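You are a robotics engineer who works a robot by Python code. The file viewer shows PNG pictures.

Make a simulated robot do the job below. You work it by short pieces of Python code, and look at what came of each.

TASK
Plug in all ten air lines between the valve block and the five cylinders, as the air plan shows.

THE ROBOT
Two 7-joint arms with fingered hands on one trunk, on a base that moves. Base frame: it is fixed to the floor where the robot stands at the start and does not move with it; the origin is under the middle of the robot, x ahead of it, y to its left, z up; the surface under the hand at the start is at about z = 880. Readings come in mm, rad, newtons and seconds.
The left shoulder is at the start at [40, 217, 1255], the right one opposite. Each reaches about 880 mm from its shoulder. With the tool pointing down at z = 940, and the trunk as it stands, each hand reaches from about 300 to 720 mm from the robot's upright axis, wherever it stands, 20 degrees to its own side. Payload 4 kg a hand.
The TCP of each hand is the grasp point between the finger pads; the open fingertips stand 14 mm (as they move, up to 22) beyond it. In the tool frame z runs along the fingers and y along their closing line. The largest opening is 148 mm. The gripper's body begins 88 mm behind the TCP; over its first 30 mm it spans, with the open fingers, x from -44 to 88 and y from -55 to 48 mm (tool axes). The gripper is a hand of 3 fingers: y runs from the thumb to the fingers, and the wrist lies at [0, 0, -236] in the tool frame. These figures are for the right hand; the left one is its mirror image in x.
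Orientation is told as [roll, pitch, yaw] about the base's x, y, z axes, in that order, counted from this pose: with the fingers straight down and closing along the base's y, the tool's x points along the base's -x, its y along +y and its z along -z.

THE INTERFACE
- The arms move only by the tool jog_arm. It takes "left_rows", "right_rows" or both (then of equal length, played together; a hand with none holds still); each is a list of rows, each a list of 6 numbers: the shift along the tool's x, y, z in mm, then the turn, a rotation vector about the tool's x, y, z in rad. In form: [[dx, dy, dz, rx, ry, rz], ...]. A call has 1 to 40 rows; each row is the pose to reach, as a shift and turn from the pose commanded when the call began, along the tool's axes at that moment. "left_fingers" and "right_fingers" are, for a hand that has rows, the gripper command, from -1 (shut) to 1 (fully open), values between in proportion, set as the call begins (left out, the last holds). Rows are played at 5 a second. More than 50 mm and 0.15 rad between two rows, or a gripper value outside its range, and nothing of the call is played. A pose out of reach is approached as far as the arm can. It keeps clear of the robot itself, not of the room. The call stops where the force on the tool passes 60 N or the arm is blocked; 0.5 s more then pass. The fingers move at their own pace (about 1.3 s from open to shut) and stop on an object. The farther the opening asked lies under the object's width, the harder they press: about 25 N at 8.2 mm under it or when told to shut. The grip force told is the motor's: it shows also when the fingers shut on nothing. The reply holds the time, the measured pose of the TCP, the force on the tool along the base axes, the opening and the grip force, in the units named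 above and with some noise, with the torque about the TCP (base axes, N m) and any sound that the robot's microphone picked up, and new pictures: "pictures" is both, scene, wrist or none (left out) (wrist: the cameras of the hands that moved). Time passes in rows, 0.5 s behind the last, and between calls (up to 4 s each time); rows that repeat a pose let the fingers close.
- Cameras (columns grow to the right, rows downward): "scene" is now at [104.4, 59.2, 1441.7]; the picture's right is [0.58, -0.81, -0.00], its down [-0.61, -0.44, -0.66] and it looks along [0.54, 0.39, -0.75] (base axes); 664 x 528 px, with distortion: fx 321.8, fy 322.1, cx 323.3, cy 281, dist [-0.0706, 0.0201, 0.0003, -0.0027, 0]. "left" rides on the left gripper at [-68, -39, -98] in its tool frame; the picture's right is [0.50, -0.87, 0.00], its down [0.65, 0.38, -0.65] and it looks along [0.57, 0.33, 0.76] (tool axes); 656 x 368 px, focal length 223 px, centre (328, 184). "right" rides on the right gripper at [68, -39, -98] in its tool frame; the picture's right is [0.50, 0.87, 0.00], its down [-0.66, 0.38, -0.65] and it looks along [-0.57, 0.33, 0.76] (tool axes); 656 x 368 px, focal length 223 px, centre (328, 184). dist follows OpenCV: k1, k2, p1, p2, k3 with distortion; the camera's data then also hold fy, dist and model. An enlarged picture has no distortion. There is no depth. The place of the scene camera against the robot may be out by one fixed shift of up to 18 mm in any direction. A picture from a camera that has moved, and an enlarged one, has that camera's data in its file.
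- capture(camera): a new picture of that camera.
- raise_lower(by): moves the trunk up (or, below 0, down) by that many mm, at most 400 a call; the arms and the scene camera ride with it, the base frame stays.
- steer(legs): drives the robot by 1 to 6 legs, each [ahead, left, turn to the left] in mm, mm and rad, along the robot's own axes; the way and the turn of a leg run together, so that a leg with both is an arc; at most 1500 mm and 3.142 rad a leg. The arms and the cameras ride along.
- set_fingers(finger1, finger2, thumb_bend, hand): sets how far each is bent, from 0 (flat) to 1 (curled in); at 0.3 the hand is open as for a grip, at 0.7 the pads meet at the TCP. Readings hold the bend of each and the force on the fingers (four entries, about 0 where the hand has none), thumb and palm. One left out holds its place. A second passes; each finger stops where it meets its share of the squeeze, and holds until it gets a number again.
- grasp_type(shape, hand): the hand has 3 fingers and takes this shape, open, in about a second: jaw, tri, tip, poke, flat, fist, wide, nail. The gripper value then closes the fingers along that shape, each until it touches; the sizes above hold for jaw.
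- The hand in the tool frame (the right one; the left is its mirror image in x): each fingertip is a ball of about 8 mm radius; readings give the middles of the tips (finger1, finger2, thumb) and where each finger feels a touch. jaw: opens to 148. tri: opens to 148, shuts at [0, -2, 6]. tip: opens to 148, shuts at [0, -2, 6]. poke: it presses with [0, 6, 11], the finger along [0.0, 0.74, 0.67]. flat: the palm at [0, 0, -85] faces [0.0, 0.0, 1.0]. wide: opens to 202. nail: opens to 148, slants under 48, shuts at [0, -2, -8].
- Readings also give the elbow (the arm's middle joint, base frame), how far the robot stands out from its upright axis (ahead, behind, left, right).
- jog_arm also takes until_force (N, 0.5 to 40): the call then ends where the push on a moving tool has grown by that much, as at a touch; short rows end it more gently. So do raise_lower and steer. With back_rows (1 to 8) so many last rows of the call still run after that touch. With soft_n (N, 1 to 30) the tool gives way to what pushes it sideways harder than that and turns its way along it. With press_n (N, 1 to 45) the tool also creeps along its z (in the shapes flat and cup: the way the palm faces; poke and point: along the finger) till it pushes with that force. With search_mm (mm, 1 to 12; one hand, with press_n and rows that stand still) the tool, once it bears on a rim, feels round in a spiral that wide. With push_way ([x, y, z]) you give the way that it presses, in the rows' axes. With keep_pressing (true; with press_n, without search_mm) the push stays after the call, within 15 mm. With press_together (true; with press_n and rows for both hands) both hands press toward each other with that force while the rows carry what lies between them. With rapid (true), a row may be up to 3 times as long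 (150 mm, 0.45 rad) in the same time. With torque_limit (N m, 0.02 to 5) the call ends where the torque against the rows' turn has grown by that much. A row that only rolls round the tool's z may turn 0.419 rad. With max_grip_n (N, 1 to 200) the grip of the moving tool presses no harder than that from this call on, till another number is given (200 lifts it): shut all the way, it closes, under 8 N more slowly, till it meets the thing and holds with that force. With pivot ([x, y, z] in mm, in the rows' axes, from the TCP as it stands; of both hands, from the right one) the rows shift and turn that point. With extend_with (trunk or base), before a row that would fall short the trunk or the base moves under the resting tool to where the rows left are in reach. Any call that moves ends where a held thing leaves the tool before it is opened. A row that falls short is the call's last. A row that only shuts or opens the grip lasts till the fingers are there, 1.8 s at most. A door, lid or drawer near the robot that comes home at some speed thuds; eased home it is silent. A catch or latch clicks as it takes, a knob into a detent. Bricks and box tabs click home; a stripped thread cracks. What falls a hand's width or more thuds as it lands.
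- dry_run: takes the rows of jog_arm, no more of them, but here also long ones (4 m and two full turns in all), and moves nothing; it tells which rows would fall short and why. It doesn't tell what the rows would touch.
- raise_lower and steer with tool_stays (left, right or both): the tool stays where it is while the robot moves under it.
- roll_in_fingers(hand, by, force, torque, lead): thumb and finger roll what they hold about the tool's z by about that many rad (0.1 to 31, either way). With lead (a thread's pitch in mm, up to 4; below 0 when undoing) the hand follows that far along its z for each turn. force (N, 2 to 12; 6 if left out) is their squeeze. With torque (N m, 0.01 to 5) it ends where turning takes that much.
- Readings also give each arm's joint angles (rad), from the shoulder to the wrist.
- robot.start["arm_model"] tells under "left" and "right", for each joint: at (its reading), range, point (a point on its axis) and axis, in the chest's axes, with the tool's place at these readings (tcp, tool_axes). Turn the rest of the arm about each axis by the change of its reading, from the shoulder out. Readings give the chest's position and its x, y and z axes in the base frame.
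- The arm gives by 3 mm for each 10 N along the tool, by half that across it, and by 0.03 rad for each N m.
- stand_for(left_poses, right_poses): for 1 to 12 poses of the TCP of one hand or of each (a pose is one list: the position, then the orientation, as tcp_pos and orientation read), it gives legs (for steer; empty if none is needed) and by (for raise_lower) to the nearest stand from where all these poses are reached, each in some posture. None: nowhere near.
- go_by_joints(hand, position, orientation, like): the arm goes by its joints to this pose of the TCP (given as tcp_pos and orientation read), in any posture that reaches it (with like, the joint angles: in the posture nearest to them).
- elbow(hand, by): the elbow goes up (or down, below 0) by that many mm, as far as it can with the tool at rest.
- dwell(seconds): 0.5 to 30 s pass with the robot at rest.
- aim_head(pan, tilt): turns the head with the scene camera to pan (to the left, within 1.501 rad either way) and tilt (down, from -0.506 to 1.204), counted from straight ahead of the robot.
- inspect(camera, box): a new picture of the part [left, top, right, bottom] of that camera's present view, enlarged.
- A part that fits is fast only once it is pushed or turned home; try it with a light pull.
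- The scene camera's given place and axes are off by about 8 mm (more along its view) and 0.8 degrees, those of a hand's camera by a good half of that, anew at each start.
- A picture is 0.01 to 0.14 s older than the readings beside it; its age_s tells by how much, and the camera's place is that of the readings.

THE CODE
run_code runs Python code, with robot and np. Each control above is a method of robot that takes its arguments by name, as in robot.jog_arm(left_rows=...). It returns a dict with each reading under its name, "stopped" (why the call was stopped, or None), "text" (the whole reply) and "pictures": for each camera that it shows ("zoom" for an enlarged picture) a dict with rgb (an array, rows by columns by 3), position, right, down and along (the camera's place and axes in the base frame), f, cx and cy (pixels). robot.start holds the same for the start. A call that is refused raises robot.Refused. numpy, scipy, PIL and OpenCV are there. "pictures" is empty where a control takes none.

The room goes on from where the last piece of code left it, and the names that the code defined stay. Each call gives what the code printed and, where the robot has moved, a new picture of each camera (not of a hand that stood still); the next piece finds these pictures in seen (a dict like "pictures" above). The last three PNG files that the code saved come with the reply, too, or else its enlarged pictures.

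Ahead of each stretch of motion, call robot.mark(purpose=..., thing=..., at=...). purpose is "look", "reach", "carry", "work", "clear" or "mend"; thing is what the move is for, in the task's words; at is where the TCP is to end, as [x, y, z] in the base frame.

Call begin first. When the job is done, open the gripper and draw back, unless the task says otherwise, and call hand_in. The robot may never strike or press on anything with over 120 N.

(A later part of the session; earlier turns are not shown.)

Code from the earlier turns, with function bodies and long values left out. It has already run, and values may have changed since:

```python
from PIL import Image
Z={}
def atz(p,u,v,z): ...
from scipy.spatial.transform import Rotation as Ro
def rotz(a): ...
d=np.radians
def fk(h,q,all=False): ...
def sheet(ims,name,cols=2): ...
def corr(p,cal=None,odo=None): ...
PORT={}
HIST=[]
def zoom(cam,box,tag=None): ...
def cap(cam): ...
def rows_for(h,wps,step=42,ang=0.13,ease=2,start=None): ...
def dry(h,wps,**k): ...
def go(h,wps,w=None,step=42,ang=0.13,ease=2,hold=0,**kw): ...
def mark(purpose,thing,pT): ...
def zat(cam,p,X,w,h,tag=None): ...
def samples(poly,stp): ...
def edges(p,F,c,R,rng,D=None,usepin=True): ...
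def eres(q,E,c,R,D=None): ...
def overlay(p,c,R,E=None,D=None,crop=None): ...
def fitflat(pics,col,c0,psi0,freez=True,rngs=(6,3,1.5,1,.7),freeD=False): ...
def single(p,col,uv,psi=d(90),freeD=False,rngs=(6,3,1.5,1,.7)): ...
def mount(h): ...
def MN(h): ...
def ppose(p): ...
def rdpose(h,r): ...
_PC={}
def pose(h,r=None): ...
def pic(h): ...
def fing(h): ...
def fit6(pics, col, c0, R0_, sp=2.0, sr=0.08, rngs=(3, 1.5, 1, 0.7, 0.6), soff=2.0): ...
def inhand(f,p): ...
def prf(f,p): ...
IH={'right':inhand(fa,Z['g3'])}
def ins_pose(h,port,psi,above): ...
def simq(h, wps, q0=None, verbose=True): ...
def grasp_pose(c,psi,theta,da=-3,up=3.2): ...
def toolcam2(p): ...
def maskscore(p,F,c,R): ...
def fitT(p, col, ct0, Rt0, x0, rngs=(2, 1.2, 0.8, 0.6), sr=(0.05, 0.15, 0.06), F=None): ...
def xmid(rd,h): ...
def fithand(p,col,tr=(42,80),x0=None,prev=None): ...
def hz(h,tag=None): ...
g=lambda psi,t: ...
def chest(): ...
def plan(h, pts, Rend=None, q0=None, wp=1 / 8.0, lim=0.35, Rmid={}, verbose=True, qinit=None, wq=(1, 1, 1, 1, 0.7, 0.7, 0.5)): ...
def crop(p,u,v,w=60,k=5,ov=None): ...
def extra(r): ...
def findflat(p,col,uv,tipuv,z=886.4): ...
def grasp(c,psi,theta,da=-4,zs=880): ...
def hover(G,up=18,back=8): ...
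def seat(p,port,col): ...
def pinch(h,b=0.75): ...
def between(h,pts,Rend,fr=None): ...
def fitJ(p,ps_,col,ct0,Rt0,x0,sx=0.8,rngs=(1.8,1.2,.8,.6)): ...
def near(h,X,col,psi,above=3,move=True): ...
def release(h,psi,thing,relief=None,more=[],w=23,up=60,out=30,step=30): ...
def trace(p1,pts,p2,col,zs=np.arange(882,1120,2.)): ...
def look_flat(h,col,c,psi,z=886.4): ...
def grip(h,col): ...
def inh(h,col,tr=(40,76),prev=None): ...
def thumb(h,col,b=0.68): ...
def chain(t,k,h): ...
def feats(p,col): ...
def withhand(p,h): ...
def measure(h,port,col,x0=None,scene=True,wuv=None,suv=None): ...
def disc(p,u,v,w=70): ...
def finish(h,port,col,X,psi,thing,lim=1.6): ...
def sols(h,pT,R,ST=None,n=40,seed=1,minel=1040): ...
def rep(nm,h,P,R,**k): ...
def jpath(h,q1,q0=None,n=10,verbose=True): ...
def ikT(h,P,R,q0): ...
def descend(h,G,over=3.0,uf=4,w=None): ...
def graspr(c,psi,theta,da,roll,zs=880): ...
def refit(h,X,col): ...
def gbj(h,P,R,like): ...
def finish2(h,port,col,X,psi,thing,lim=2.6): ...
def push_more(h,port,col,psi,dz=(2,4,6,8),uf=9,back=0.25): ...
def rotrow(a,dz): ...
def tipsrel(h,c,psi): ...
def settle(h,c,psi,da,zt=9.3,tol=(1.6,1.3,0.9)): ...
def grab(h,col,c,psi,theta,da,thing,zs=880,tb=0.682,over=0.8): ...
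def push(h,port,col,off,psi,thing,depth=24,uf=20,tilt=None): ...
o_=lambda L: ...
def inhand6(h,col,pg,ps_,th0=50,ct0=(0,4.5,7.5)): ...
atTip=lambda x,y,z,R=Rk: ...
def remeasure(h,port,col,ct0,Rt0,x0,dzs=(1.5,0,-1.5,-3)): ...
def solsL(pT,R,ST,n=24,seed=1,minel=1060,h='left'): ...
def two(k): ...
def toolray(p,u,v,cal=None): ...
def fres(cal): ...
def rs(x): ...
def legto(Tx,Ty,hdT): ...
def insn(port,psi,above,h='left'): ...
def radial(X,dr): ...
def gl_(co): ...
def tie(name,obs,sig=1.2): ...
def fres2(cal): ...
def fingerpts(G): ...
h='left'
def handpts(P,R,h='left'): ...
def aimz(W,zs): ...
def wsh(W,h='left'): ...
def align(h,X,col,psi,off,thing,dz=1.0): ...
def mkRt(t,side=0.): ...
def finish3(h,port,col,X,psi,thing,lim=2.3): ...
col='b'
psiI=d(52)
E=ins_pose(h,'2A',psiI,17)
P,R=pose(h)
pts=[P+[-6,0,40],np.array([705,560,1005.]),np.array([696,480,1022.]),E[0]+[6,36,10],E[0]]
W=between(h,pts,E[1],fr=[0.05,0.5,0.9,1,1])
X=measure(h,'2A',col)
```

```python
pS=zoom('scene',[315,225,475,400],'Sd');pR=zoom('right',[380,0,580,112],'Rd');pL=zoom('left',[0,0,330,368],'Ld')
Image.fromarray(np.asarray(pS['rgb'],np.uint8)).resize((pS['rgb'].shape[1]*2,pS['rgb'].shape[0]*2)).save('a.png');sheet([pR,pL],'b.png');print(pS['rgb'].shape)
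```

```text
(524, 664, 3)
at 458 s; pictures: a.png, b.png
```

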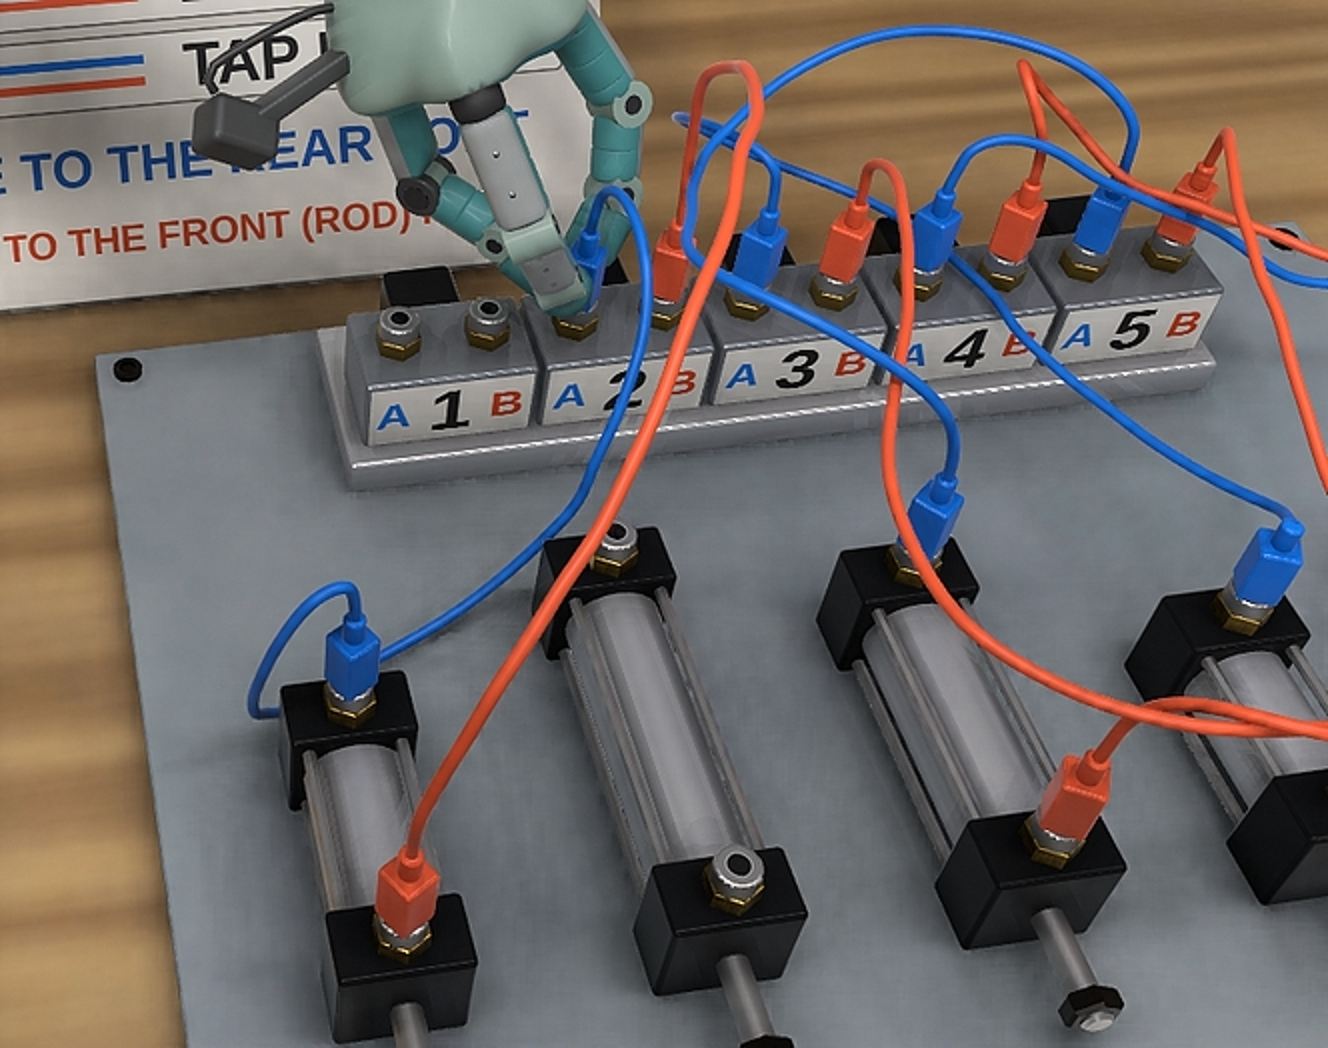

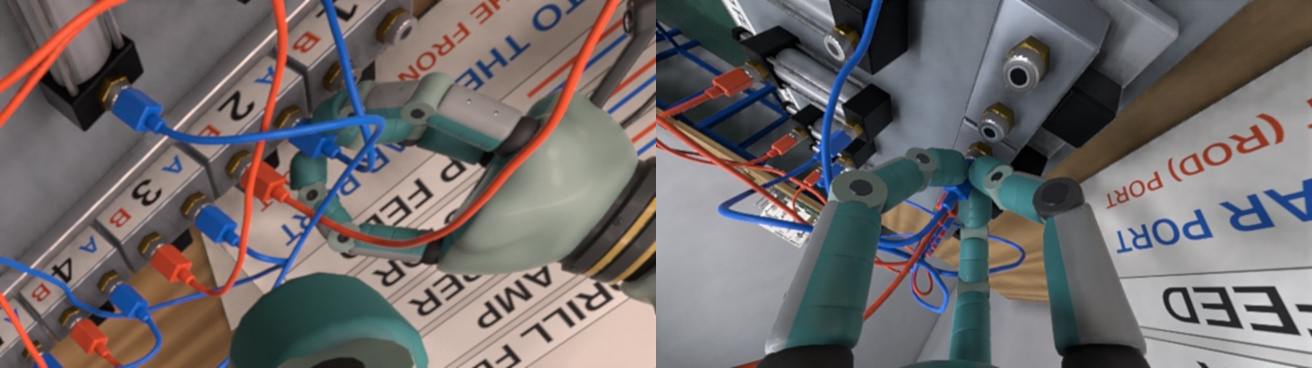

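```python
oa=[(x_/2,y_/2) for x_,y_ in[(418,830),(445,775),(490,705),(540,625),(590,545),(635,462),(675,370),(705,285),(735,200),(755,100),(735,66),(700,90),(686,170)]]
zs=np.arange(882,1200,2.)
trace(pS,oa,pR,'o',zs);print()
pLh=_PC[(h,len(HIST)-2)];trace(pS,oa,pLh,'o',zs);print()
ba=[(x_/2,y_/2) for x_,y_ in[(400,648),(470,602),(530,555),(580,500),(612,420),(638,330),(643,250),(625,197)]]
trace(pS,ba,pL,'b');print()
ga=[(x_/2,y_/2) for x_,y_ in[(905,230),(900,350),(890,470),(915,555),(975,635),(1060,690),(1150,720)]]
trace(pS,ga,pR,'o',zs);print();trace(pS,ga,pLh,'o',zs);print()
ta=[(x_/2,y_/2) for x_,y_ in[(953,440),(900,370),(820,320),(740,285),(697,250),(700,160),(760,95),(850,45)]]
trace(pS,ta,pR,'b',zs)
```

```text
(209.0, 415.0) []
(222.5, 387.5) []
(245.0, 352.5) []
(270.0, 312.5) []
(295.0, 272.5) []
(317.5, 231.0) [array([598., 383., 950.])]
(337.5, 185.0) [array([655., 346., 930.]), array([625., 362., 964.])]
(352.5, 142.5) [array([657., 341., 972.])]
(367.5, 100.0) [array([741., 292., 932.]), array([689., 321., 982.]), array([ 652.,  340., 1017.]), array([ 566.,  387., 1100.]), array([ 554.,  394., 1111.])]
(377.5, 50.0) [array([ 647.,  345., 1065.]), array([ 597.,  372., 1108.])]
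(367.5, 33.0) [array([ 645.,  355., 1082.]), array([ 626.,  366., 1098.])]
(350.0, 45.0) [array([ 669.,  353., 1053.]), array([ 615.,  380., 1099.])]
(343.0, 85.0) [array([776., 299., 919.]), array([725., 324., 966.]), array([ 678.,  348., 1010.]), array([ 575.,  399., 1105.])]

(209.0, 415.0) []
(222.5, 387.5) []
(245.0, 352.5) []
(270.0, 312.5) []
(295.0, 272.5) []
(317.5, 231.0) []
(337.5, 185.0) [array([ 591.,  380., 1004.]), array([ 571.,  391., 1027.]), array([ 563.,  395., 1036.])]
(352.5, 142.5) [array([ 612.,  365., 1019.]), array([ 603.,  371., 1029.])]
(367.5, 100.0) []
(377.5, 50.0) [array([ 697.,  318., 1022.]), array([ 688.,  323., 1030.]), array([ 670.,  332., 1045.]), array([ 601.,  370., 1105.])]
(367.5, 33.0) [array([ 665.,  345., 1065.]), array([ 629.,  364., 1095.])]
(350.0, 45.0) [array([ 699.,  339., 1028.]), array([ 692.,  342., 1034.]), array([ 672.,  352., 1051.]), array([ 616.,  380., 1098.])]
(343.0, 85.0) [array([ 677.,  348., 1011.]), array([ 659.,  357., 1027.])]

(200.0, 324.0) []
(235.0, 301.0) []
(265.0, 277.5) []
(290.0, 250.0) [array([593., 403., 940.])]
(306.0, 210.0) [array([599., 394., 973.]), array([584., 402., 991.])]
(319.0, 165.0) [array([673., 356., 935.]), array([615., 384., 999.]), array([ 597.,  393., 1018.])]
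(321.5, 125.0) [array([681., 357., 970.]), array([660., 367., 991.]), array([ 613.,  389., 1038.])]
(312.5, 98.5) [array([691., 363., 988.]), array([685., 366., 994.]), array([ 675.,  370., 1003.]), array([ 665.,  374., 1012.])]

(452.5, 115.0) [array([729., 220., 915.]), array([652., 273., 993.]), array([ 616.,  298., 1029.]), array([ 588.,  318., 1058.]), array([ 514.,  369., 1133.])]
(450.0, 175.0) [array([ 570.,  318., 1024.]), array([ 521.,  353., 1080.]), array([ 515.,  358., 1087.])]
(445.0, 235.0) [array([ 526.,  339., 1022.]), array([ 521.,  343., 1028.]), array([ 518.,  345., 1032.])]
(457.5, 277.5) []
(487.5, 317.5) [array([548., 264., 889.])]
(530.0, 345.0) [array([490., 278., 944.])]
(575.0, 360.0) []

(452.5, 115.0) []
(450.0, 175.0) [array([ 583.,  309., 1009.]), array([ 570.,  317., 1023.])]
(445.0, 235.0) [array([547., 323., 994.]), array([ 526.,  339., 1022.]), array([ 516.,  347., 1035.])]
(457.5, 277.5) [array([ 498.,  343., 1018.]), array([ 491.,  348., 1027.])]
(487.5, 317.5) [array([482., 325., 996.])]
(530.0, 345.0) [array([462., 309., 994.]), array([ 449.,  323., 1017.])]
(575.0, 360.0) [array([ 444.,  294., 1002.]), array([ 437.,  303., 1016.])]

(476.5, 220.0) [array([554., 300., 996.]), array([ 504.,  340., 1060.])]
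(450.0, 185.0) [array([ 560.,  323., 1026.]), array([ 532.,  343., 1059.])]
(410.0, 160.0) [array([ 574.,  345., 1037.])]
(370.0, 142.5) [array([ 612.,  353., 1017.]), array([ 592.,  364., 1038.]), array([ 547.,  390., 1086.])]
(348.5, 125.0) [array([707., 322., 940.]), array([ 632.,  361., 1016.]), array([ 614.,  370., 1034.]), array([ 576.,  390., 1072.])]
(350.0, 80.0) [array([819., 272., 885.]), array([716., 324., 979.]), array([ 689.,  338., 1004.]), array([ 677.,  344., 1015.])]
(380.0, 47.5) [array([806., 257., 931.]), array([ 701.,  314., 1021.])]
(425.0, 22.5) []
at 458 s; pictures: none, as the robot has not moved
```

```python
ARC={'clO':[(451,498,975),(450,494,1005),(450,483,1035),(465,455,1070),(505,425,1095),(560,390,1105),(597,372,1108),(645,355,1082),(669,353,1053),(678,348,1010)],
'clB':[(560,470,890),(575,430,905),(593,403,940),(603,392,975),(615,384,999),(660,370,1012),(677,378,995)],
'grO':[(652,273,993),(570,318,1024),(520,343,1030),(491,348,1027),(449,323,1017),(437,303,1016),(440,250,1010)],
'taB':[(554,300,996),(560,323,1026),(574,345,1037),(592,364,1038),(614,370,1034),(660,352,1025),(701,314,1021)],
'plugs':[(451,498,950),(451,498,980)],'p2':[(448,298,950),(448,298,1000)],'p3':[(531,497,950),(531,497,1000)]}
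def dens(L,s=6):
    L=np.array(L,float);return np.vstack([np.linspace(a_,b_,max(2,int(np.linalg.norm(b_-a_)/s))) for a_,b_ in zip(L[:-1],L[1:])])
def handballs(P,R,h='left'):
    sx=-1 if h=='left' else 1;B=[]
    for nm_,pl_,rr in(('th',[(0,-9,6),(0,-24,-11),(0,-46,-42),(0,-36,-90)],11),('fR',[(12,5,3),(26,15,-10),(39,22,-42),(31,18,-90)],11),('fL',[(-12,5,3),(-26,15,-10),(-39,22,-42),(-31,18,-90)],11),
        ('body',[(0,0,-125),(0,0,-135)],48),('neck',[(0,0,-150),(0,0,-236)],40),('cam',[(sx*72,-42,-104),(sx*70,-40,-102)],20),('brk',[(sx*68,-39,-110),(sx*35,-20,-140)],14)):
        for X_ in dens(pl_): B.append((nm_,P+R@X_,rr))
    return B
def clearance(B,arcs=None):
    o_={}
    for k_,L in (arcs or ARC).items():
        A_=dens(L);o_[k_]=min((round(float(np.linalg.norm(A_-X_,axis=1).min()-rr-2)),nm_) for nm_,X_,rr in B)
    return o_
def armballs(h,q):
    C,c_=chest();p_,R_,Pj,A_=fk(h,q,True);Pj=[C@x_+c_ for x_ in Pj];return [('fore',X_,48) for X_ in dens([Pj[3],Pj[5]],15)]+[('up',X_,60) for X_ in dens([Pj[1],Pj[3]],15)],Pj[3]
camS=corr(cap('scene'))['position'];print(camS)
def viewgap(B,X_):
    u_=(camS-X_)/np.linalg.norm(camS-X_);o_={}
    for nm_,Y_,rr in B:
        v_=Y_-X_;dd=np.linalg.norm(v_-(v_@u_)*u_)-rr;o_[nm_]=min(o_.get(nm_,999),round(float(dd)))
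    return o_
for ps__ in(0,30,150,170,185,200,215):
    E=ins_pose(h,'drF',d(ps__),10);o_=sols(h,*E);B=handballs(*E);print(ps__,{k_:v_ for k_,v_ in clearance(B).items() if v_[0]<40})
    for s_,v_ in o_.items():
        if v_: print('   ',s_,'m%.2f'%v_[0],v_[1],v_[2].round(),viewgap(B+armballs(h,v_[1])[0],PORT['drF']+[0,0,10]))
```

```text
[ 204.08  584.44 1447.49]
0 {'clO': (-39, 'neck'), 'grO': (9, 'fR'), 'taB': (28, 'body'), 'p3': (33, 'cam')}
    1 m0.81 [ 1.11  0.78 -1.18  1.7  -1.84  1.89  1.17] [ 622.  672. 1151.] {'th': 8, 'fR': 14, 'fL': 4, 'body': 86, 'neck': 117, 'cam': 120, 'brk': 131, 'fore': 184, 'up': 139}
    -1 m0.35 [ 1.12  0.78 -1.2   1.7   2.51 -1.87 -0.77] [ 623.  672. 1154.] {'th': 8, 'fR': 14, 'fL': 4, 'body': 86, 'neck': 117, 'cam': 120, 'brk': 131, 'fore': 184, 'up': 139}
30 {'clO': (-25, 'body'), 'grO': (11, 'fR'), 'p3': (27, 'cam')}
    1 m0.53 [ 0.97  0.96 -1.07  1.98 -1.82  1.49  1.86] [ 624.  745. 1145.] {'th': 6, 'fR': 15, 'fL': -1, 'body': 76, 'neck': 105, 'cam': 103, 'brk': 114, 'fore': 168, 'up': 139}
    -1 m0.53 [ 0.85  0.91 -0.89  1.98  2.19 -1.62 -0.35] [ 614.  743. 1119.] {'th': 6, 'fR': 15, 'fL': -1, 'body': 76, 'neck': 105, 'cam': 103, 'brk': 114, 'fore': 168, 'up': 139}
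150 {'clO': (16, 'fR')}
    1 m0.00 [ 1.89  0.17 -2.39  2.51 -2.84  1.8  -0.85] [ 527.  476. 1359.] {'th': -10, 'fR': 6, 'fL': 7, 'body': -40, 'neck': -29, 'cam': 66, 'brk': 36, 'fore': -41, 'up': 80}
    -1 m0.00 [ 1.44  0.44 -1.87  2.51  1.83 -2.57 -2.83] [ 590.  542. 1212.] {'th': -10, 'fR': 6, 'fL': 7, 'body': -40, 'neck': -29, 'cam': 66, 'brk': 36, 'fore': -44, 'up': 114}
170 {'clO': (26, 'fR'), 'grO': (34, 'fL')}
    1 m0.16 [ 1.87  0.11 -2.28  2.35 -2.56  1.85 -0.72] [ 511.  459. 1352.] {'th': -7, 'fR': 1, 'fL': 10, 'body': -12, 'neck': 2, 'cam': 87, 'brk': 64, 'fore': 5, 'up': 70}
    -1 m0.16 [ 1.5   0.32 -1.88  2.35  2.16 -2.65 -2.41] [ 565.  502. 1229.] {'th': -7, 'fR': 1, 'fL': 10, 'body': -12, 'neck': 2, 'cam': 87, 'brk': 64, 'fore': -9, 'up': 96}
185 {'clO': (34, 'fR'), 'grO': (26, 'fL')}
    1 m0.30 [ 1.87  0.08 -2.26  2.21 -2.36  1.83 -0.63] [ 500.  450. 1354.] {'th': -4, 'fR': -3, 'fL': 11, 'body': 8, 'neck': 25, 'cam': 100, 'brk': 84, 'fore': 37, 'up': 64}
    -1 m0.24 [ 1.52  0.26 -1.88  2.21  2.31 -2.63 -2.24] [ 552.  485. 1239.] {'th': -4, 'fR': -3, 'fL': 11, 'body': 8, 'neck': 25, 'cam': 100, 'brk': 84, 'fore': 21, 'up': 87}
200 {'grO': (19, 'fL')}
    1 m0.31 [ 1.87  0.05 -2.25  2.06 -2.16  1.81 -0.55] [ 494.  445. 1354.] {'th': -1, 'fR': -5, 'fL': 12, 'body': 26, 'neck': 47, 'cam': 111, 'brk': 102, 'fore': 67, 'up': 60}
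    -1 m0.29 [ 1.54  0.23 -1.87  2.06  2.41 -2.58 -2.13] [ 544.  476. 1246.] {'th': -1, 'fR': -5, 'fL': 12, 'body': 26, 'neck': 47, 'cam': 111, 'brk': 102, 'fore': 49, 'up': 81}
215 {'grO': (14, 'fL'), 'p2': (39, 'cam')}
    1 m0.40 [ 1.63  0.19 -1.96  1.92 -2.47  2.35 -0.77] [ 535.  466. 1273.] {'th': 1, 'fR': -9, 'fL': 13, 'body': 42, 'neck': 66, 'cam': 119, 'brk': 117, 'fore': 78, 'up': 76}
    -1 m0.36 [ 1.57  0.21 -1.88  1.92  2.49 -2.5  -2.06] [ 540.  471. 1253.] {'th': 1, 'fR': -9, 'fL': 13, 'body': 42, 'neck': 66, 'cam': 119, 'brk': 117, 'fore': 73, 'up': 78}
at 458 s; pictures: none, as the robot has not moved
```

```python
rep('o4F',h,*grasp([875,824,886.4],0,d(46)))
for ps__ in(110,130,150): rep('o4N%d'%ps__,h,*grasp([470,729,886.4],d(ps__),d(46)))
for ps__ in(-45,-35,-25,-15):
    E=ins_pose(h,'drF',d(ps__),5);o_=sols(h,*E);B=handballs(*E);print(ps__,{k_:v_ for k_,v_ in clearance(B).items() if v_[0]<40})
    v_=o_[-1]
    if v_: print('   m%.2f'%v_[0],v_[1],v_[2].round(),viewgap(B+armballs(h,v_[1])[0],PORT['drF']+[0,0,5]))
for ps__ in(40,55,70,85):
    E=ins_pose(h,'drR',d(ps__),5);B=handballs(*E);print('drR',ps__,{k_:v_ for k_,v_ in clearance(B).items() if v_[0]<40})
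pz=zat('scene',cap('scene'),[875,815,886],70,56,'So4F');f=fitflat([pz],'o',np.array([873,825,886.4]),0.,freez=False,rngs=(4,2,1.2,.8));print(f['c'],np.degrees(f['psi']),f['rms'])
sheet([overlay(pz,f['c'],f['R'],f['Es'][0])],'a.png')
q=corr(Z['Sf']);print('sign corner',atz(q,422,443,880),'b5 hose',[atz(q,u_,v_,882.2)[:2].round(1).tolist() for u_,v_ in[(222,275),(208,325),(200,385),(183,445),(158,515)]])
```

```text
o4F | +1 m 0.03 [-0.97  2.07 -0.52  1.68  2.7   0.74  2.97] el1333 | -1 m 0.83 [ 0.49  1.67 -1.35  1.68  0.42 -0.73 -0.91] el1273
o4N110 | +1 m 0.11 [ 0.64  1.13 -1.17  2.18 -2.75  2.71  2.78] el1124 | -1 m 0.33 [ 0.91  1.15 -1.51  2.18  2.49 -2.38  1.69] el1157
o4N130 | +1 m 0.06 [ 1.2   1.25 -1.86  2.08 -2.01  1.95 -2.95] el1205 | -1 m 0.43 [ 1.26  1.25 -1.93  2.08  2.39 -1.92  1.45] el1210
o4N150 | +1 m 0.19 [ 1.11  1.38 -1.76  2.   -1.81  1.8  -2.81] el1215 | -1 m 0.41 [ 1.21  1.38 -1.87  2.    2.45 -1.77  1.43] el1220
-45 {'clO': (27, 'body'), 'clB': (35, 'cam'), 'grO': (-1, 'body'), 'taB': (-2, 'cam')}
   m0.07 [ 1.41  0.5  -1.63  1.43  2.79 -2.19 -1.3 ] [ 599.  560. 1210.] {'th': 8, 'fR': 9, 'fL': 10, 'body': 90, 'neck': 121, 'cam': 129, 'brk': 140, 'fore': 170, 'up': 121}
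-35 {'clO': (12, 'body'), 'clB': (33, 'cam'), 'grO': (-9, 'th'), 'taB': (13, 'cam')}
   m0.11 [ 1.37  0.57 -1.55  1.47  2.75 -2.13 -1.2 ] [ 608.  582. 1199.] {'th': 8, 'fR': 10, 'fL': 9, 'body': 90, 'neck': 122, 'cam': 128, 'brk': 139, 'fore': 176, 'up': 128}
-25 {'clO': (-2, 'body'), 'grO': (0, 'body'), 'taB': (16, 'body')}
   m0.17 [ 1.31  0.63 -1.47  1.52  2.7  -2.05 -1.09] [ 616.  607. 1188.] {'th': 8, 'fR': 11, 'fL': 8, 'body': 90, 'neck': 121, 'cam': 127, 'brk': 138, 'fore': 181, 'up': 133}
-15 {'clO': (-18, 'neck'), 'grO': (7, 'body'), 'taB': (16, 'body')}
   m0.23 [ 1.25  0.7  -1.38  1.58  2.63 -1.97 -0.99] [ 621.  633. 1177.] {'th': 8, 'fR': 12, 'fL': 6, 'body': 89, 'neck': 120, 'cam': 125, 'brk': 136, 'fore': 184, 'up': 137}
drR 40 {'clO': (38, 'fR'), 'clB': (5, 'fR'), 'taB': (-3, 'fR')}
drR 55 {'clB': (0, 'fR'), 'taB': (6, 'fR')}
drR 70 {'clB': (-1, 'fR'), 'taB': (16, 'fR'), 'p3': (21, 'cam')}
drR 85 {'clB': (1, 'fR'), 'taB': (26, 'fR'), 'p3': (17, 'cam')}
[872.31 824.37 886.4 ] -0.294878055291259 0.3102298326466476
sign corner [785.75 753.99 880.  ] b5 hose [[908.3, 850.8], [874.4, 852.4], [835.4, 850.5], [799.4, 852.4], [760.5, 856.6]]
at 458 s; pictures: a.png
```

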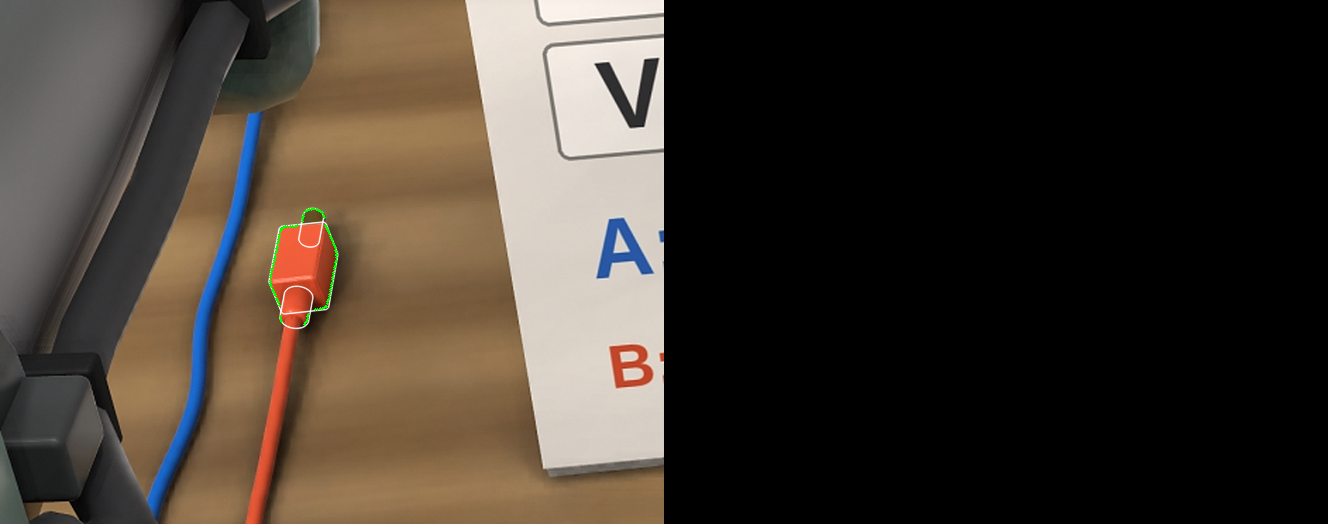

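```python
col='o';c=np.array([874.0,823.0,886.4]);psi=d(-0.5)
G=grasp(c,psi,d(46),da=-4.5);H=hover(G,25,8)
P,R=pose(h);hv=rotz(psiI)[:,0];W0=[P+hv*5+[0,0,14],P+hv*38+[0,0,62]]
pts=[np.array([725,560,1050.]),np.array([750,730,1025.]),np.array([805,815,975.]),H[0]]
W=between(h,W0+pts,H[1],fr=[0,0,0.3,0.7,0.95,1]);dry(h,W+[G]);simq(h,W+[G]);wsh(W)
def signgap(B):
    n_=np.array([-np.cos(d(30)),0,np.sin(d(30))]);e_=np.array([np.sin(d(30)),0,np.cos(d(30))]);o_=np.array([781,0,880.]);best_=(999,'')
    for nm_,X_,rr in B:
        s_=np.clip((X_-o_)@e_,0,305);Y_=o_+s_*e_;Y_[1]=np.clip(X_[1],335,755);best_=min(best_,(round(float(np.linalg.norm(X_-Y_)-rr)),nm_))
    return best_
def pathposes(h,W,**k):
    P,R=pose(h);return [(P+R@np.array(r_[:3]),R@Ro.from_rotvec(r_[3:]).as_matrix()) for r_ in rows_for(h,W,**k)]
print([signgap(handballs(*x_)) for x_ in pathposes(h,W+[G])])
```

```text
18 every row is in reach
left fingertips at the last pose, as now bent (base frame): [[632.0, 1029.0, 893.0], [637.0, 1007.0, 892.0], [644.0, 1019.0, 899.0]]
True [ 1.35  0.99 -1.47  1.31  2.36 -1.43 -0.71] [ 642.  730. 1218.]
True [ 1.4   1.01 -1.47  1.31  2.4  -1.5  -0.69] [ 643.  737. 1230.]
True [ 1.46  1.05 -1.47  1.31  2.44 -1.59 -0.67] [ 643.  752. 1244.]
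True [ 1.5   1.12 -1.49  1.42  2.37 -1.65 -0.66] [ 641.  777. 1254.]
True [ 1.53  1.21 -1.5   1.54  2.31 -1.7  -0.66] [ 635.  809. 1261.]
True [ 1.55  1.3  -1.5   1.65  2.25 -1.74 -0.68] [ 626.  841. 1264.]
True [ 1.56  1.39 -1.5   1.76  2.17 -1.78 -0.71] [ 615.  870. 1265.]
True [ 1.56  1.47 -1.5   1.86  2.08 -1.79 -0.76] [ 602.  898. 1265.]
True [ 1.54  1.56 -1.51  1.95  1.97 -1.77 -0.83] [ 586.  926. 1265.]
True [ 1.52  1.65 -1.53  2.03  1.83 -1.72 -0.92] [ 567.  953. 1265.]
True [ 1.5   1.74 -1.57  2.1   1.67 -1.64 -1.01] [ 546.  977. 1266.]
True [ 1.49  1.82 -1.64  2.14  1.48 -1.53 -1.12] [ 525.  998. 1267.]
True [ 1.49  1.89 -1.74  2.13  1.26 -1.36 -1.25] [ 504. 1016. 1266.]
True [ 1.5   1.93 -1.87  2.08  1.01 -1.18 -1.33] [ 494. 1024. 1262.]
True [ 1.52  1.89 -1.99  1.97  0.81 -1.03 -1.33] [ 503. 1016. 1257.]
True [ 1.53  1.81 -2.09  1.82  0.69 -0.89 -1.31] [ 525.  998. 1251.]
True [ 1.54  1.74 -2.2   1.72  0.58 -0.81 -1.22] [ 541.  982. 1247.]
True [ 1.54  1.71 -2.25  1.69  0.52 -0.77 -1.15] [ 549.  974. 1246.]
[688. 389. 982.] [-0.31 -0.39 -0.87] wr-sh 543.0
[ 709.  415. 1030.] [-0.31 -0.39 -0.87] wr-sh 546.0
[ 725.  560. 1050.] [-0.03 -0.18 -0.98] wr-sh 466.0
[ 750.  730. 1025.] [ 0.42 -0.01 -0.91] wr-sh 369.0
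[805. 815. 975.] [ 0.68 -0.   -0.74] wr-sh 390.0
[862. 823. 926.] [ 0.72 -0.01 -0.69] wr-sh 455.0
[(94, 'th'), (99, 'th'), (101, 'th'), (103, 'th'), (105, 'th'), (107, 'th'), (107, 'th'), (105, 'th'), (100, 'th'), (92, 'th'), (83, 'th'), (71, 'th'), (56, 'th'), (47, 'fR'), (32, 'fR'), (20, 'fR'), (20, 'fR'), (22, 'fR')]
at 458 s; pictures: scene
```

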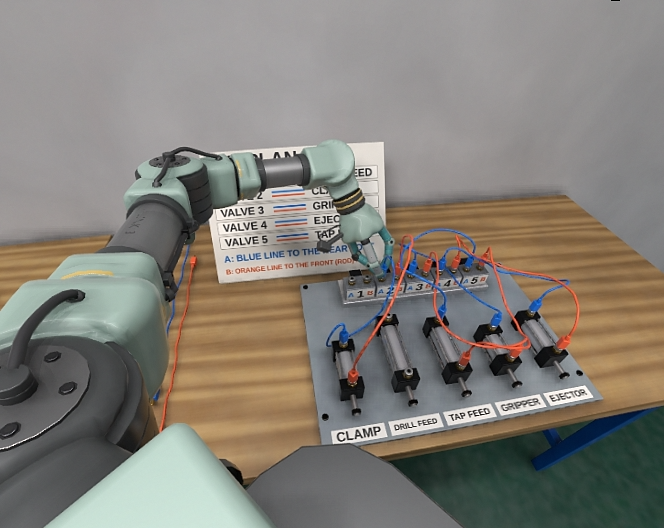

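```python
r=release(h,psiI,'blue air line at valve port 2A',up=62,out=38,w=24)
im=seat(zat('scene',cap('scene'),PORT['2A']+[0,0,15],50,40),'2A','b');Image.fromarray(im).save('b.png')
pts=[np.array([722,565,1050.]),np.array([742,740,1025.]),np.array([798,826,975.]),H[0]]
W=between(h,pts,H[1],fr=[0.3,0.72,0.96,1]);r=dry(h,W+[G]);gap=min(signgap(handballs(*x_)) for x_ in pathposes(h,W+[G]));print(gap)
if 'every row' in r['text'] and gap[0]>15:
    mark('reach','last orange air line, far plug',G[0]);go(h,W,hold=1);fing(h)
    f=look_flat(h,col,c,psi)
```

```text
stop None t 459.5 p [ 708.45  413.06 1031.32] z [-0.31 -0.38 -0.87] F [ 0.39 -0.1  -0.4 ] w 24.6 0.0 q [ 1.45  1.06 -1.45  1.33  2.44 -1.6  -0.64] el [ 644.  751. 1242.] ch 1260.7 {}
heard None
2A gap -0.9 xy [-0.04 -0.29] n 98
17 every row is in reach
left fingertips at the last pose, as now bent (base frame): [[628.0, 1035.0, 890.0], [637.0, 1002.0, 889.0], [652.0, 1023.0, 911.0]]
(20, 'fR')
stop None t 463.5 p [863.56 823.55 924.35] z [ 0.72 -0.01 -0.7 ] F [-0.03 -0.51 -0.5 ] w 24.6 0.0 q [ 1.62  1.82 -2.17  1.79  0.67 -0.87 -1.35] el [ 521.  999. 1236.] ch 1252.9 {}
tips [[-17.5, 10.4, 4.0], [18.1, 8.7, 6.1], [0.5, -19.1, 4.3]] bend [0.64, 0.64, 0.63] ff [0.0, 0.1, 0.1, 0.1, 0.0, 0.0] touch None
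plug [873.3  821.24 886.39] psi -0.9 rms 0.14 [101] moved [-0.7  -1.76]
at 463 s; pictures: scene, left, b.png, a.png
```

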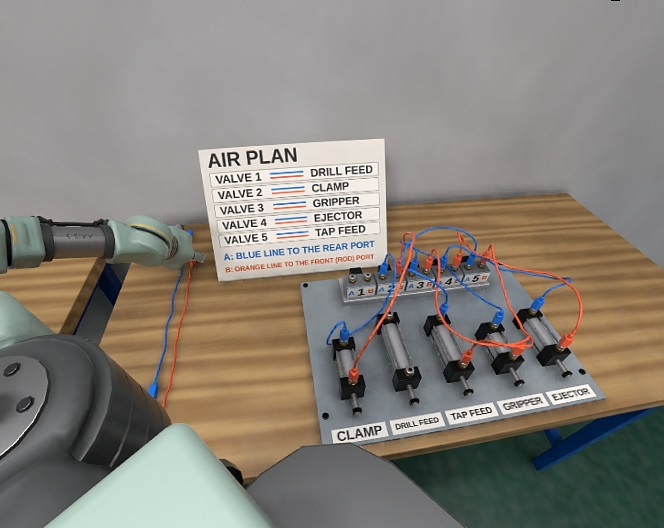

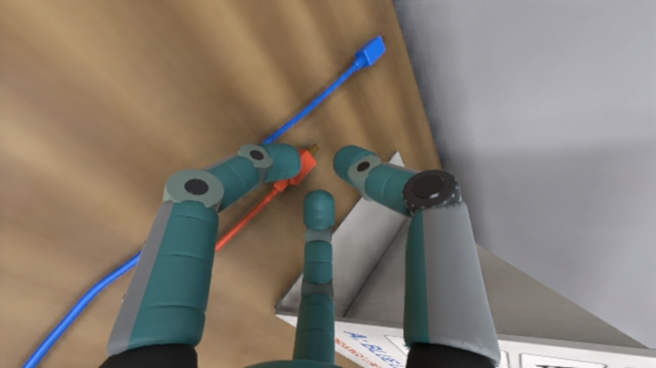

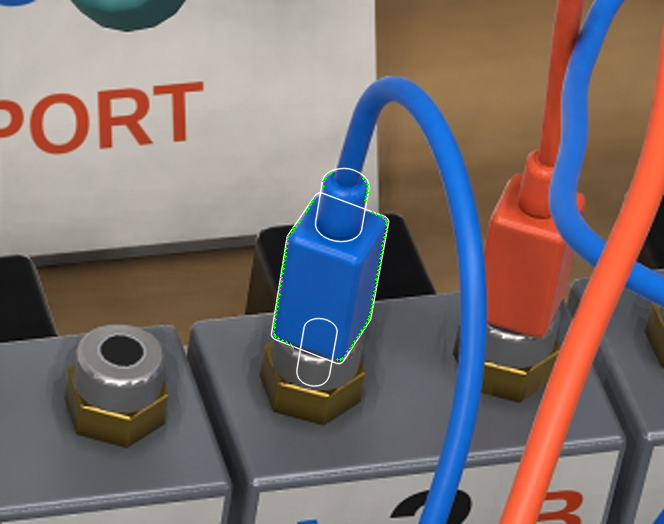

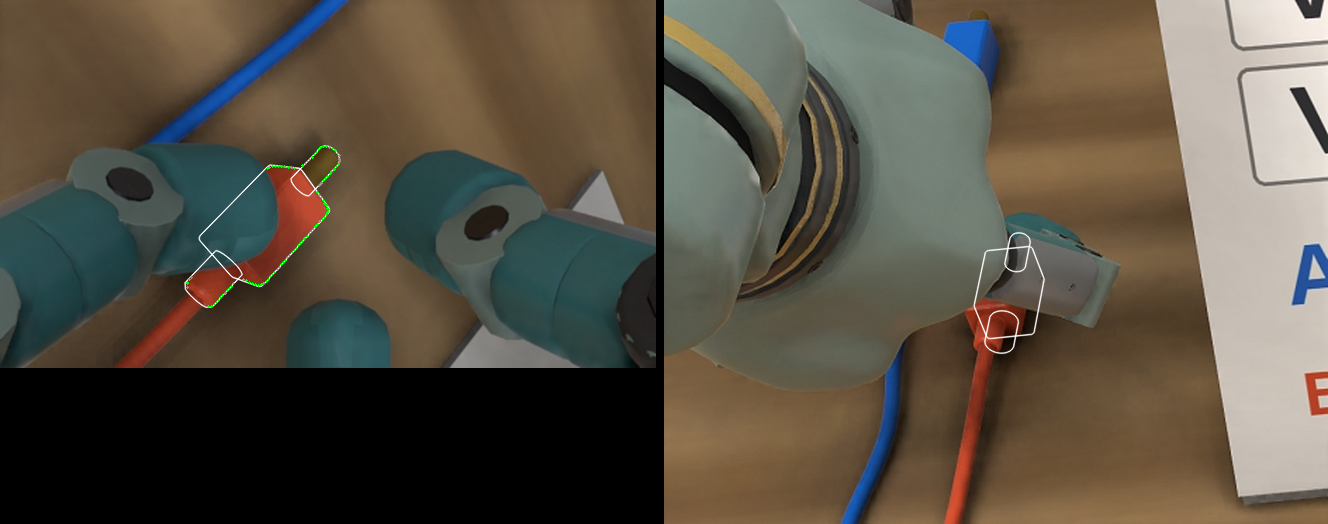

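```python
c=0.85*f['c']+0.15*c;psi=d(-0.8)
f=grab(h,col,c,psi,d(46),-4.3,'last orange air line, far plug')
```

```text
stop None t 466.1 p [870.1  822.94 900.59] z [ 0.72 -0.01 -0.7 ] F [0.58 0.26 0.3 ] w 24.6 0.1 q [ 1.63  1.75 -2.28  1.71  0.56 -0.79 -1.24] el [ 541.  986. 1239.] ch 1257.8 {}
tips [[-17.5, 10.4, 4.0], [18.1, 8.7, 6.1], [0.5, -19.1, 4.3]] bend [0.64, 0.64, 0.63] ff [0.0, 0.0, 0.0, 0.1, 0.0, 0.0] touch None
off [ 0.1   1.39 -0.53]
tips [[-6.0, 18.9, 9.2], [-6.2, -16.1, 9.1]]
stop None t 466.9 p [870.03 823.07 900.59] z [ 0.72 -0.01 -0.7 ] F [-0.14  0.66 -0.6 ] w 9.5 12.0 q [ 1.63  1.75 -2.28  1.71  0.56 -0.79 -1.24] el [ 541.  986. 1239.] ch 1257.8 {}
tips [[-10.5, 1.1, 2.6], [12.1, 2.0, 3.3], [0.5, -19.1, 4.3]] bend [0.7, 0.69, 0.63] ff [12.1, 12.1, 0.0, 0.0, 0.0, 0.0] touch [[-5.5, 1.7, 2.8], [6.6, 1.9, 4.5], None]
ct [0.18 2.7  9.41] theta 40.4 side -2.9 roll -2.6 tip [ -1.02 -15.09  24.56] | pinch a,u [-3.34  5.64] thumb [13.25 17.96] | bias -0.03 rms 0.11 n 79 sdrot [1.76 1.05 0.57]
at 467 s; pictures: scene, left, a.png
```

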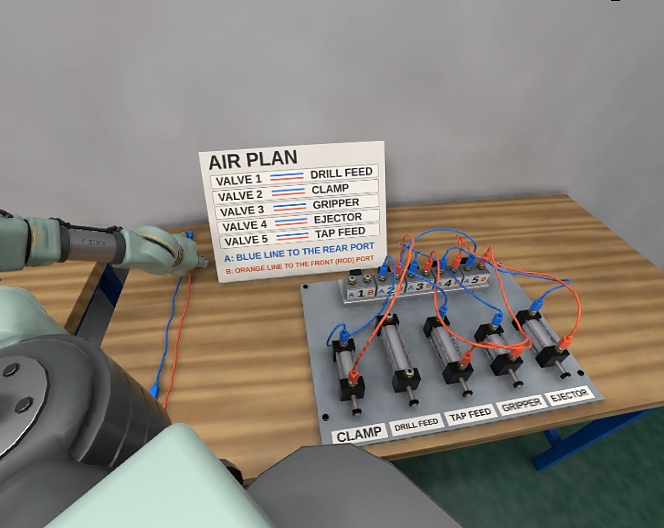

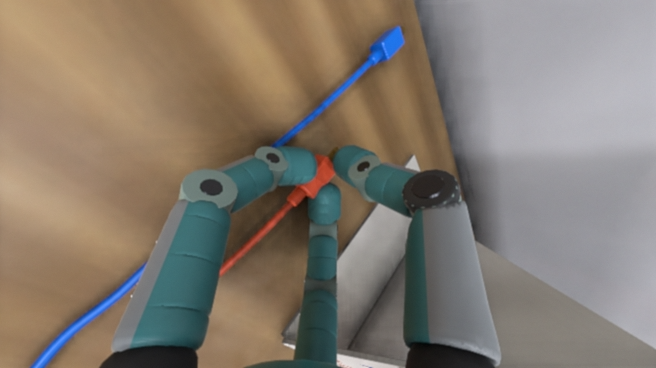

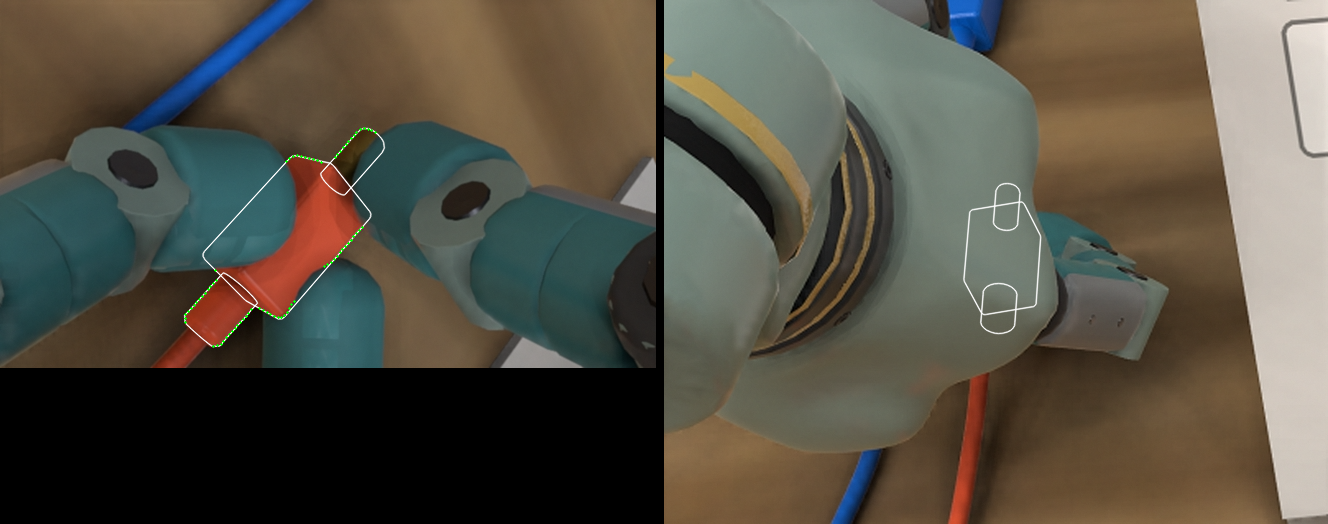

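```python
f=thumb(h,col,0.686)
psiI=d(52);E=ins_pose(h,'1B',psiI,17);print(E[0],E[1][:,2],handpts(*ins_pose(h,'1B',psiI,-10)))
P,R=pose(h)
pts=[P+[-12,2,35],np.array([795,824,985.]),np.array([735,735,1025.]),np.array([705,570,1030.]),E[0]+[8,50,14],E[0]]
W=between(h,pts,E[1],fr=[0.0,0.06,0.35,0.8,1,1]);dry(h,W);simq(h,W);wsh(W)
print([signgap(handballs(*x_)) for x_ in pathposes(h,W)])
```

```text
stop None t 467.8 p [870.11 822.94 900.6 ] z [ 0.72 -0.01 -0.7 ] F [ 0.5  -0.85  0.  ] w 3.1 13.1 q [ 1.63  1.75 -2.28  1.71  0.56 -0.79 -1.24] el [ 541.  986. 1239.] ch 1257.8 {}
tips [[-12.3, 2.9, 2.3], [11.0, 2.9, 3.8], [0.5, -9.9, 5.1]] bend [0.69, 0.69, 0.68] ff [12.3, 12.3, 0.0, 0.1, 1.7, 0.0] touch [[-7.9, 3.1, 2.8], [6.3, 2.9, 4.1], [-0.1, -6.3, 9.3]]
ct [-0.21  4.78  9.81] theta 46.7 side -2.9 roll -0.5 tip [ -1.4  -11.26  26.81] | pinch a,u [-3.6   6.01] thumb [ 6.6 13.9] | bias -0.06 rms 0.15 n 52 sdrot [2.27 1.29 0.68]
[684.19 422.21 996.89] [-0.4  -0.56 -0.73] {'thD': array([700., 442., 961.]), 'thM': array([723., 471., 969.]), 'thB': array([ 739.,  494., 1008.]), 'f1M': array([ 721.,  409., 1017.]), 'f2M': array([ 660.,  458., 1014.]), 'cam': array([ 689.,  541., 1011.]), 'wr': array([ 778.,  554., 1141.])}
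19 every row is in reach
left fingertips at the last pose, as now bent (base frame): [[542.0, 583.0, 996.0], [564.0, 573.0, 996.0], [557.0, 585.0, 986.0]]
True [ 1.62  1.77 -2.23  1.73  0.62 -0.81 -1.3 ] [ 535.  987. 1238.]
True [ 1.61  1.84 -2.13  1.81  0.72 -0.89 -1.39] [ 518. 1003. 1240.]
True [ 1.59  1.92 -2.    1.95  0.87 -1.03 -1.45] [ 494. 1022. 1244.]
True [ 1.57  1.99 -1.89  2.07  1.02 -1.15 -1.46] [ 474. 1036. 1250.]
True [ 1.53  1.99 -1.77  2.11  1.25 -1.26 -1.44] [ 475. 1035. 1257.]
True [ 1.51  1.95 -1.67  2.12  1.45 -1.39 -1.36] [ 489. 1026. 1262.]
True [ 1.49  1.89 -1.59  2.11  1.63 -1.49 -1.26] [ 508. 1012. 1265.]
True [ 1.48  1.82 -1.54  2.07  1.79 -1.55 -1.18] [ 525.  997. 1265.]
True [ 1.48  1.76 -1.51  2.01  1.92 -1.58 -1.13] [ 541.  982. 1265.]
True [ 1.47  1.7  -1.49  1.94  2.03 -1.6  -1.08] [ 556.  966. 1263.]
True [ 1.47  1.65 -1.48  1.87  2.14 -1.6  -1.04] [ 569.  949. 1261.]
True [ 1.47  1.59 -1.49  1.79  2.24 -1.58 -1.02] [ 582.  932. 1259.]
True [ 1.46  1.53 -1.49  1.72  2.33 -1.56 -1.  ] [ 593.  914. 1256.]
True [ 1.45  1.47 -1.5   1.65  2.42 -1.52 -0.99] [ 604.  895. 1253.]
True [ 1.42  1.4  -1.51  1.57  2.51 -1.46 -1.  ] [ 614.  873. 1247.]
True [ 1.38  1.33 -1.52  1.49  2.59 -1.39 -1.02] [ 623.  849. 1238.]
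True [ 1.35  1.25 -1.52  1.43  2.64 -1.33 -1.04] [ 631.  821. 1228.]
True [ 1.34  1.19 -1.52  1.4   2.62 -1.29 -1.03] [ 636.  801. 1223.]
True [ 1.34  1.16 -1.53  1.39  2.6  -1.27 -1.02] [ 637.  790. 1220.]
[858. 825. 936.] [ 0.72 -0.01 -0.7 ] wr-sh 447.0
[795. 824. 985.] [ 0.65 -0.01 -0.76] wr-sh 383.0
[ 735.  735. 1025.] [ 0.31 -0.1  -0.95] wr-sh 381.0
[ 705.  570. 1030.] [-0.23 -0.4  -0.89] wr-sh 480.0
[ 692.  472. 1011.] [-0.4  -0.56 -0.73] wr-sh 522.0
[684. 422. 997.] [-0.4  -0.56 -0.73] wr-sh 531.0
[(21, 'fR'), (23, 'fR'), (36, 'fR'), (59, 'fR'), (69, 'fR'), (74, 'th'), (83, 'th'), (92, 'th'), (98, 'th'), (102, 'th'), (102, 'th'), (101, 'th'), (101, 'th'), (101, 'th'), (101, 'th'), (98, 'th'), (97, 'body'), (97, 'body'), (97, 'body')]
at 468 s; pictures: scene, left, a.png
```

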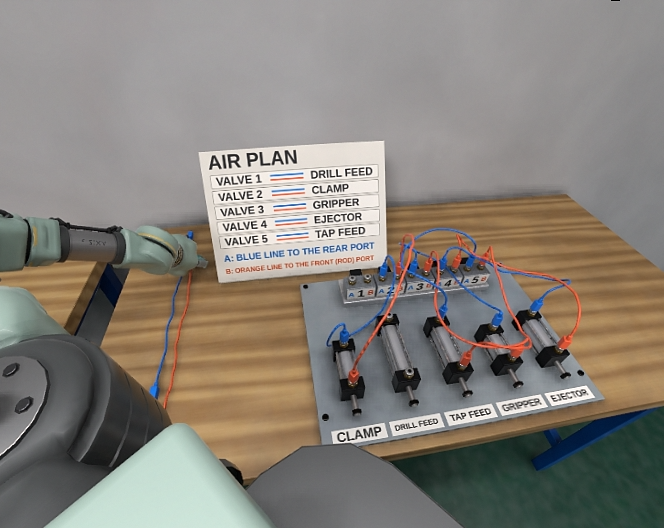

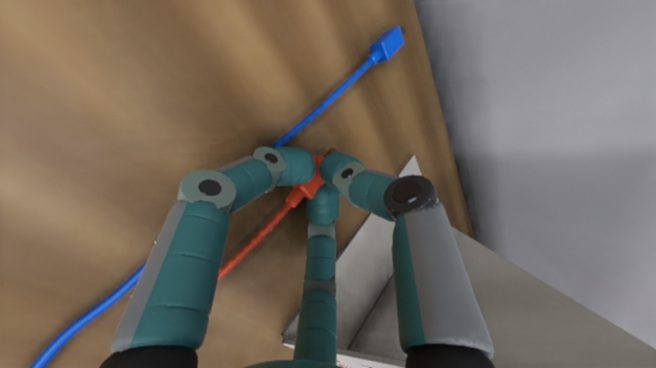

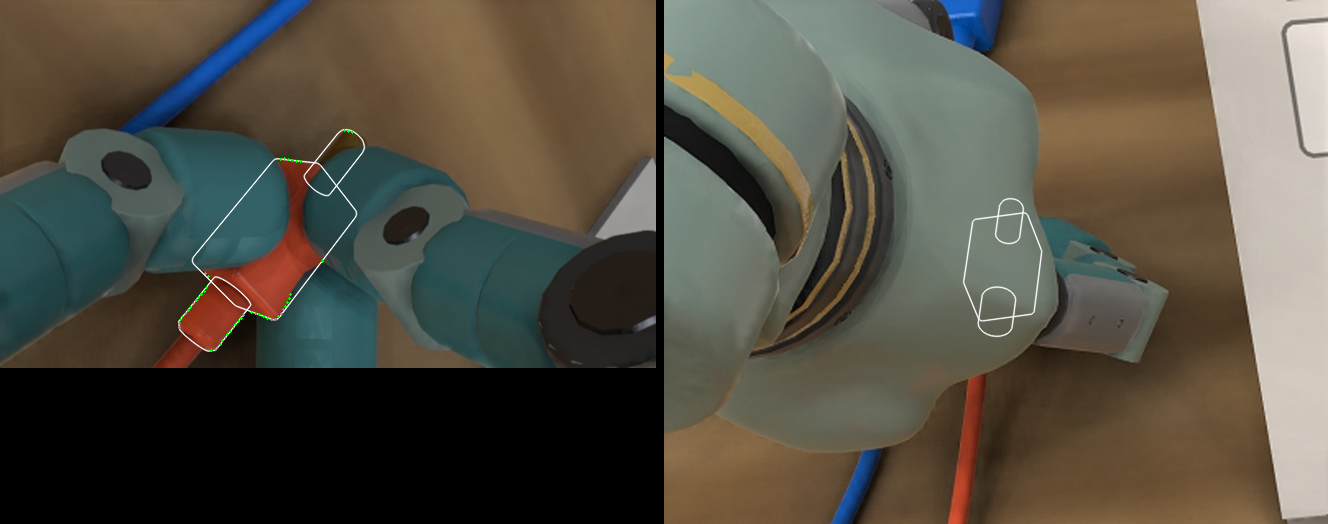

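```python
f=thumb(h,col,0.697)
```

```text
stop None t 468.8 p [870.11 822.94 900.6 ] z [ 0.72 -0.01 -0.7 ] F [-0.56 -0.58 -0.3 ] w 3.5 12.2 q [ 1.63  1.75 -2.28  1.71  0.56 -0.79 -1.24] el [ 541.  986. 1239.] ch 1257.8 {}
tips [[-11.6, 4.0, 3.3], [12.3, 4.7, 3.6], [-0.2, -9.4, 6.2]] bend [0.69, 0.69, 0.69] ff [11.9, 11.9, 0.0, 0.0, 1.6, 0.0] touch [[-5.8, 4.7, 3.4], [5.8, 3.9, 3.5], [-0.5, -5.4, 10.6]]
ct [ 0.01  5.43 10.43] theta 46.6 side -3.8 roll -1.1 tip [ -1.56 -10.61  27.39] | pinch a,u [-4.34  5.58] thumb [ 7.12 13.67] | bias -0.04 rms 0.15 n 57 sdrot [2.   0.88 0.58]
at 469 s; pictures: scene, a.png
```

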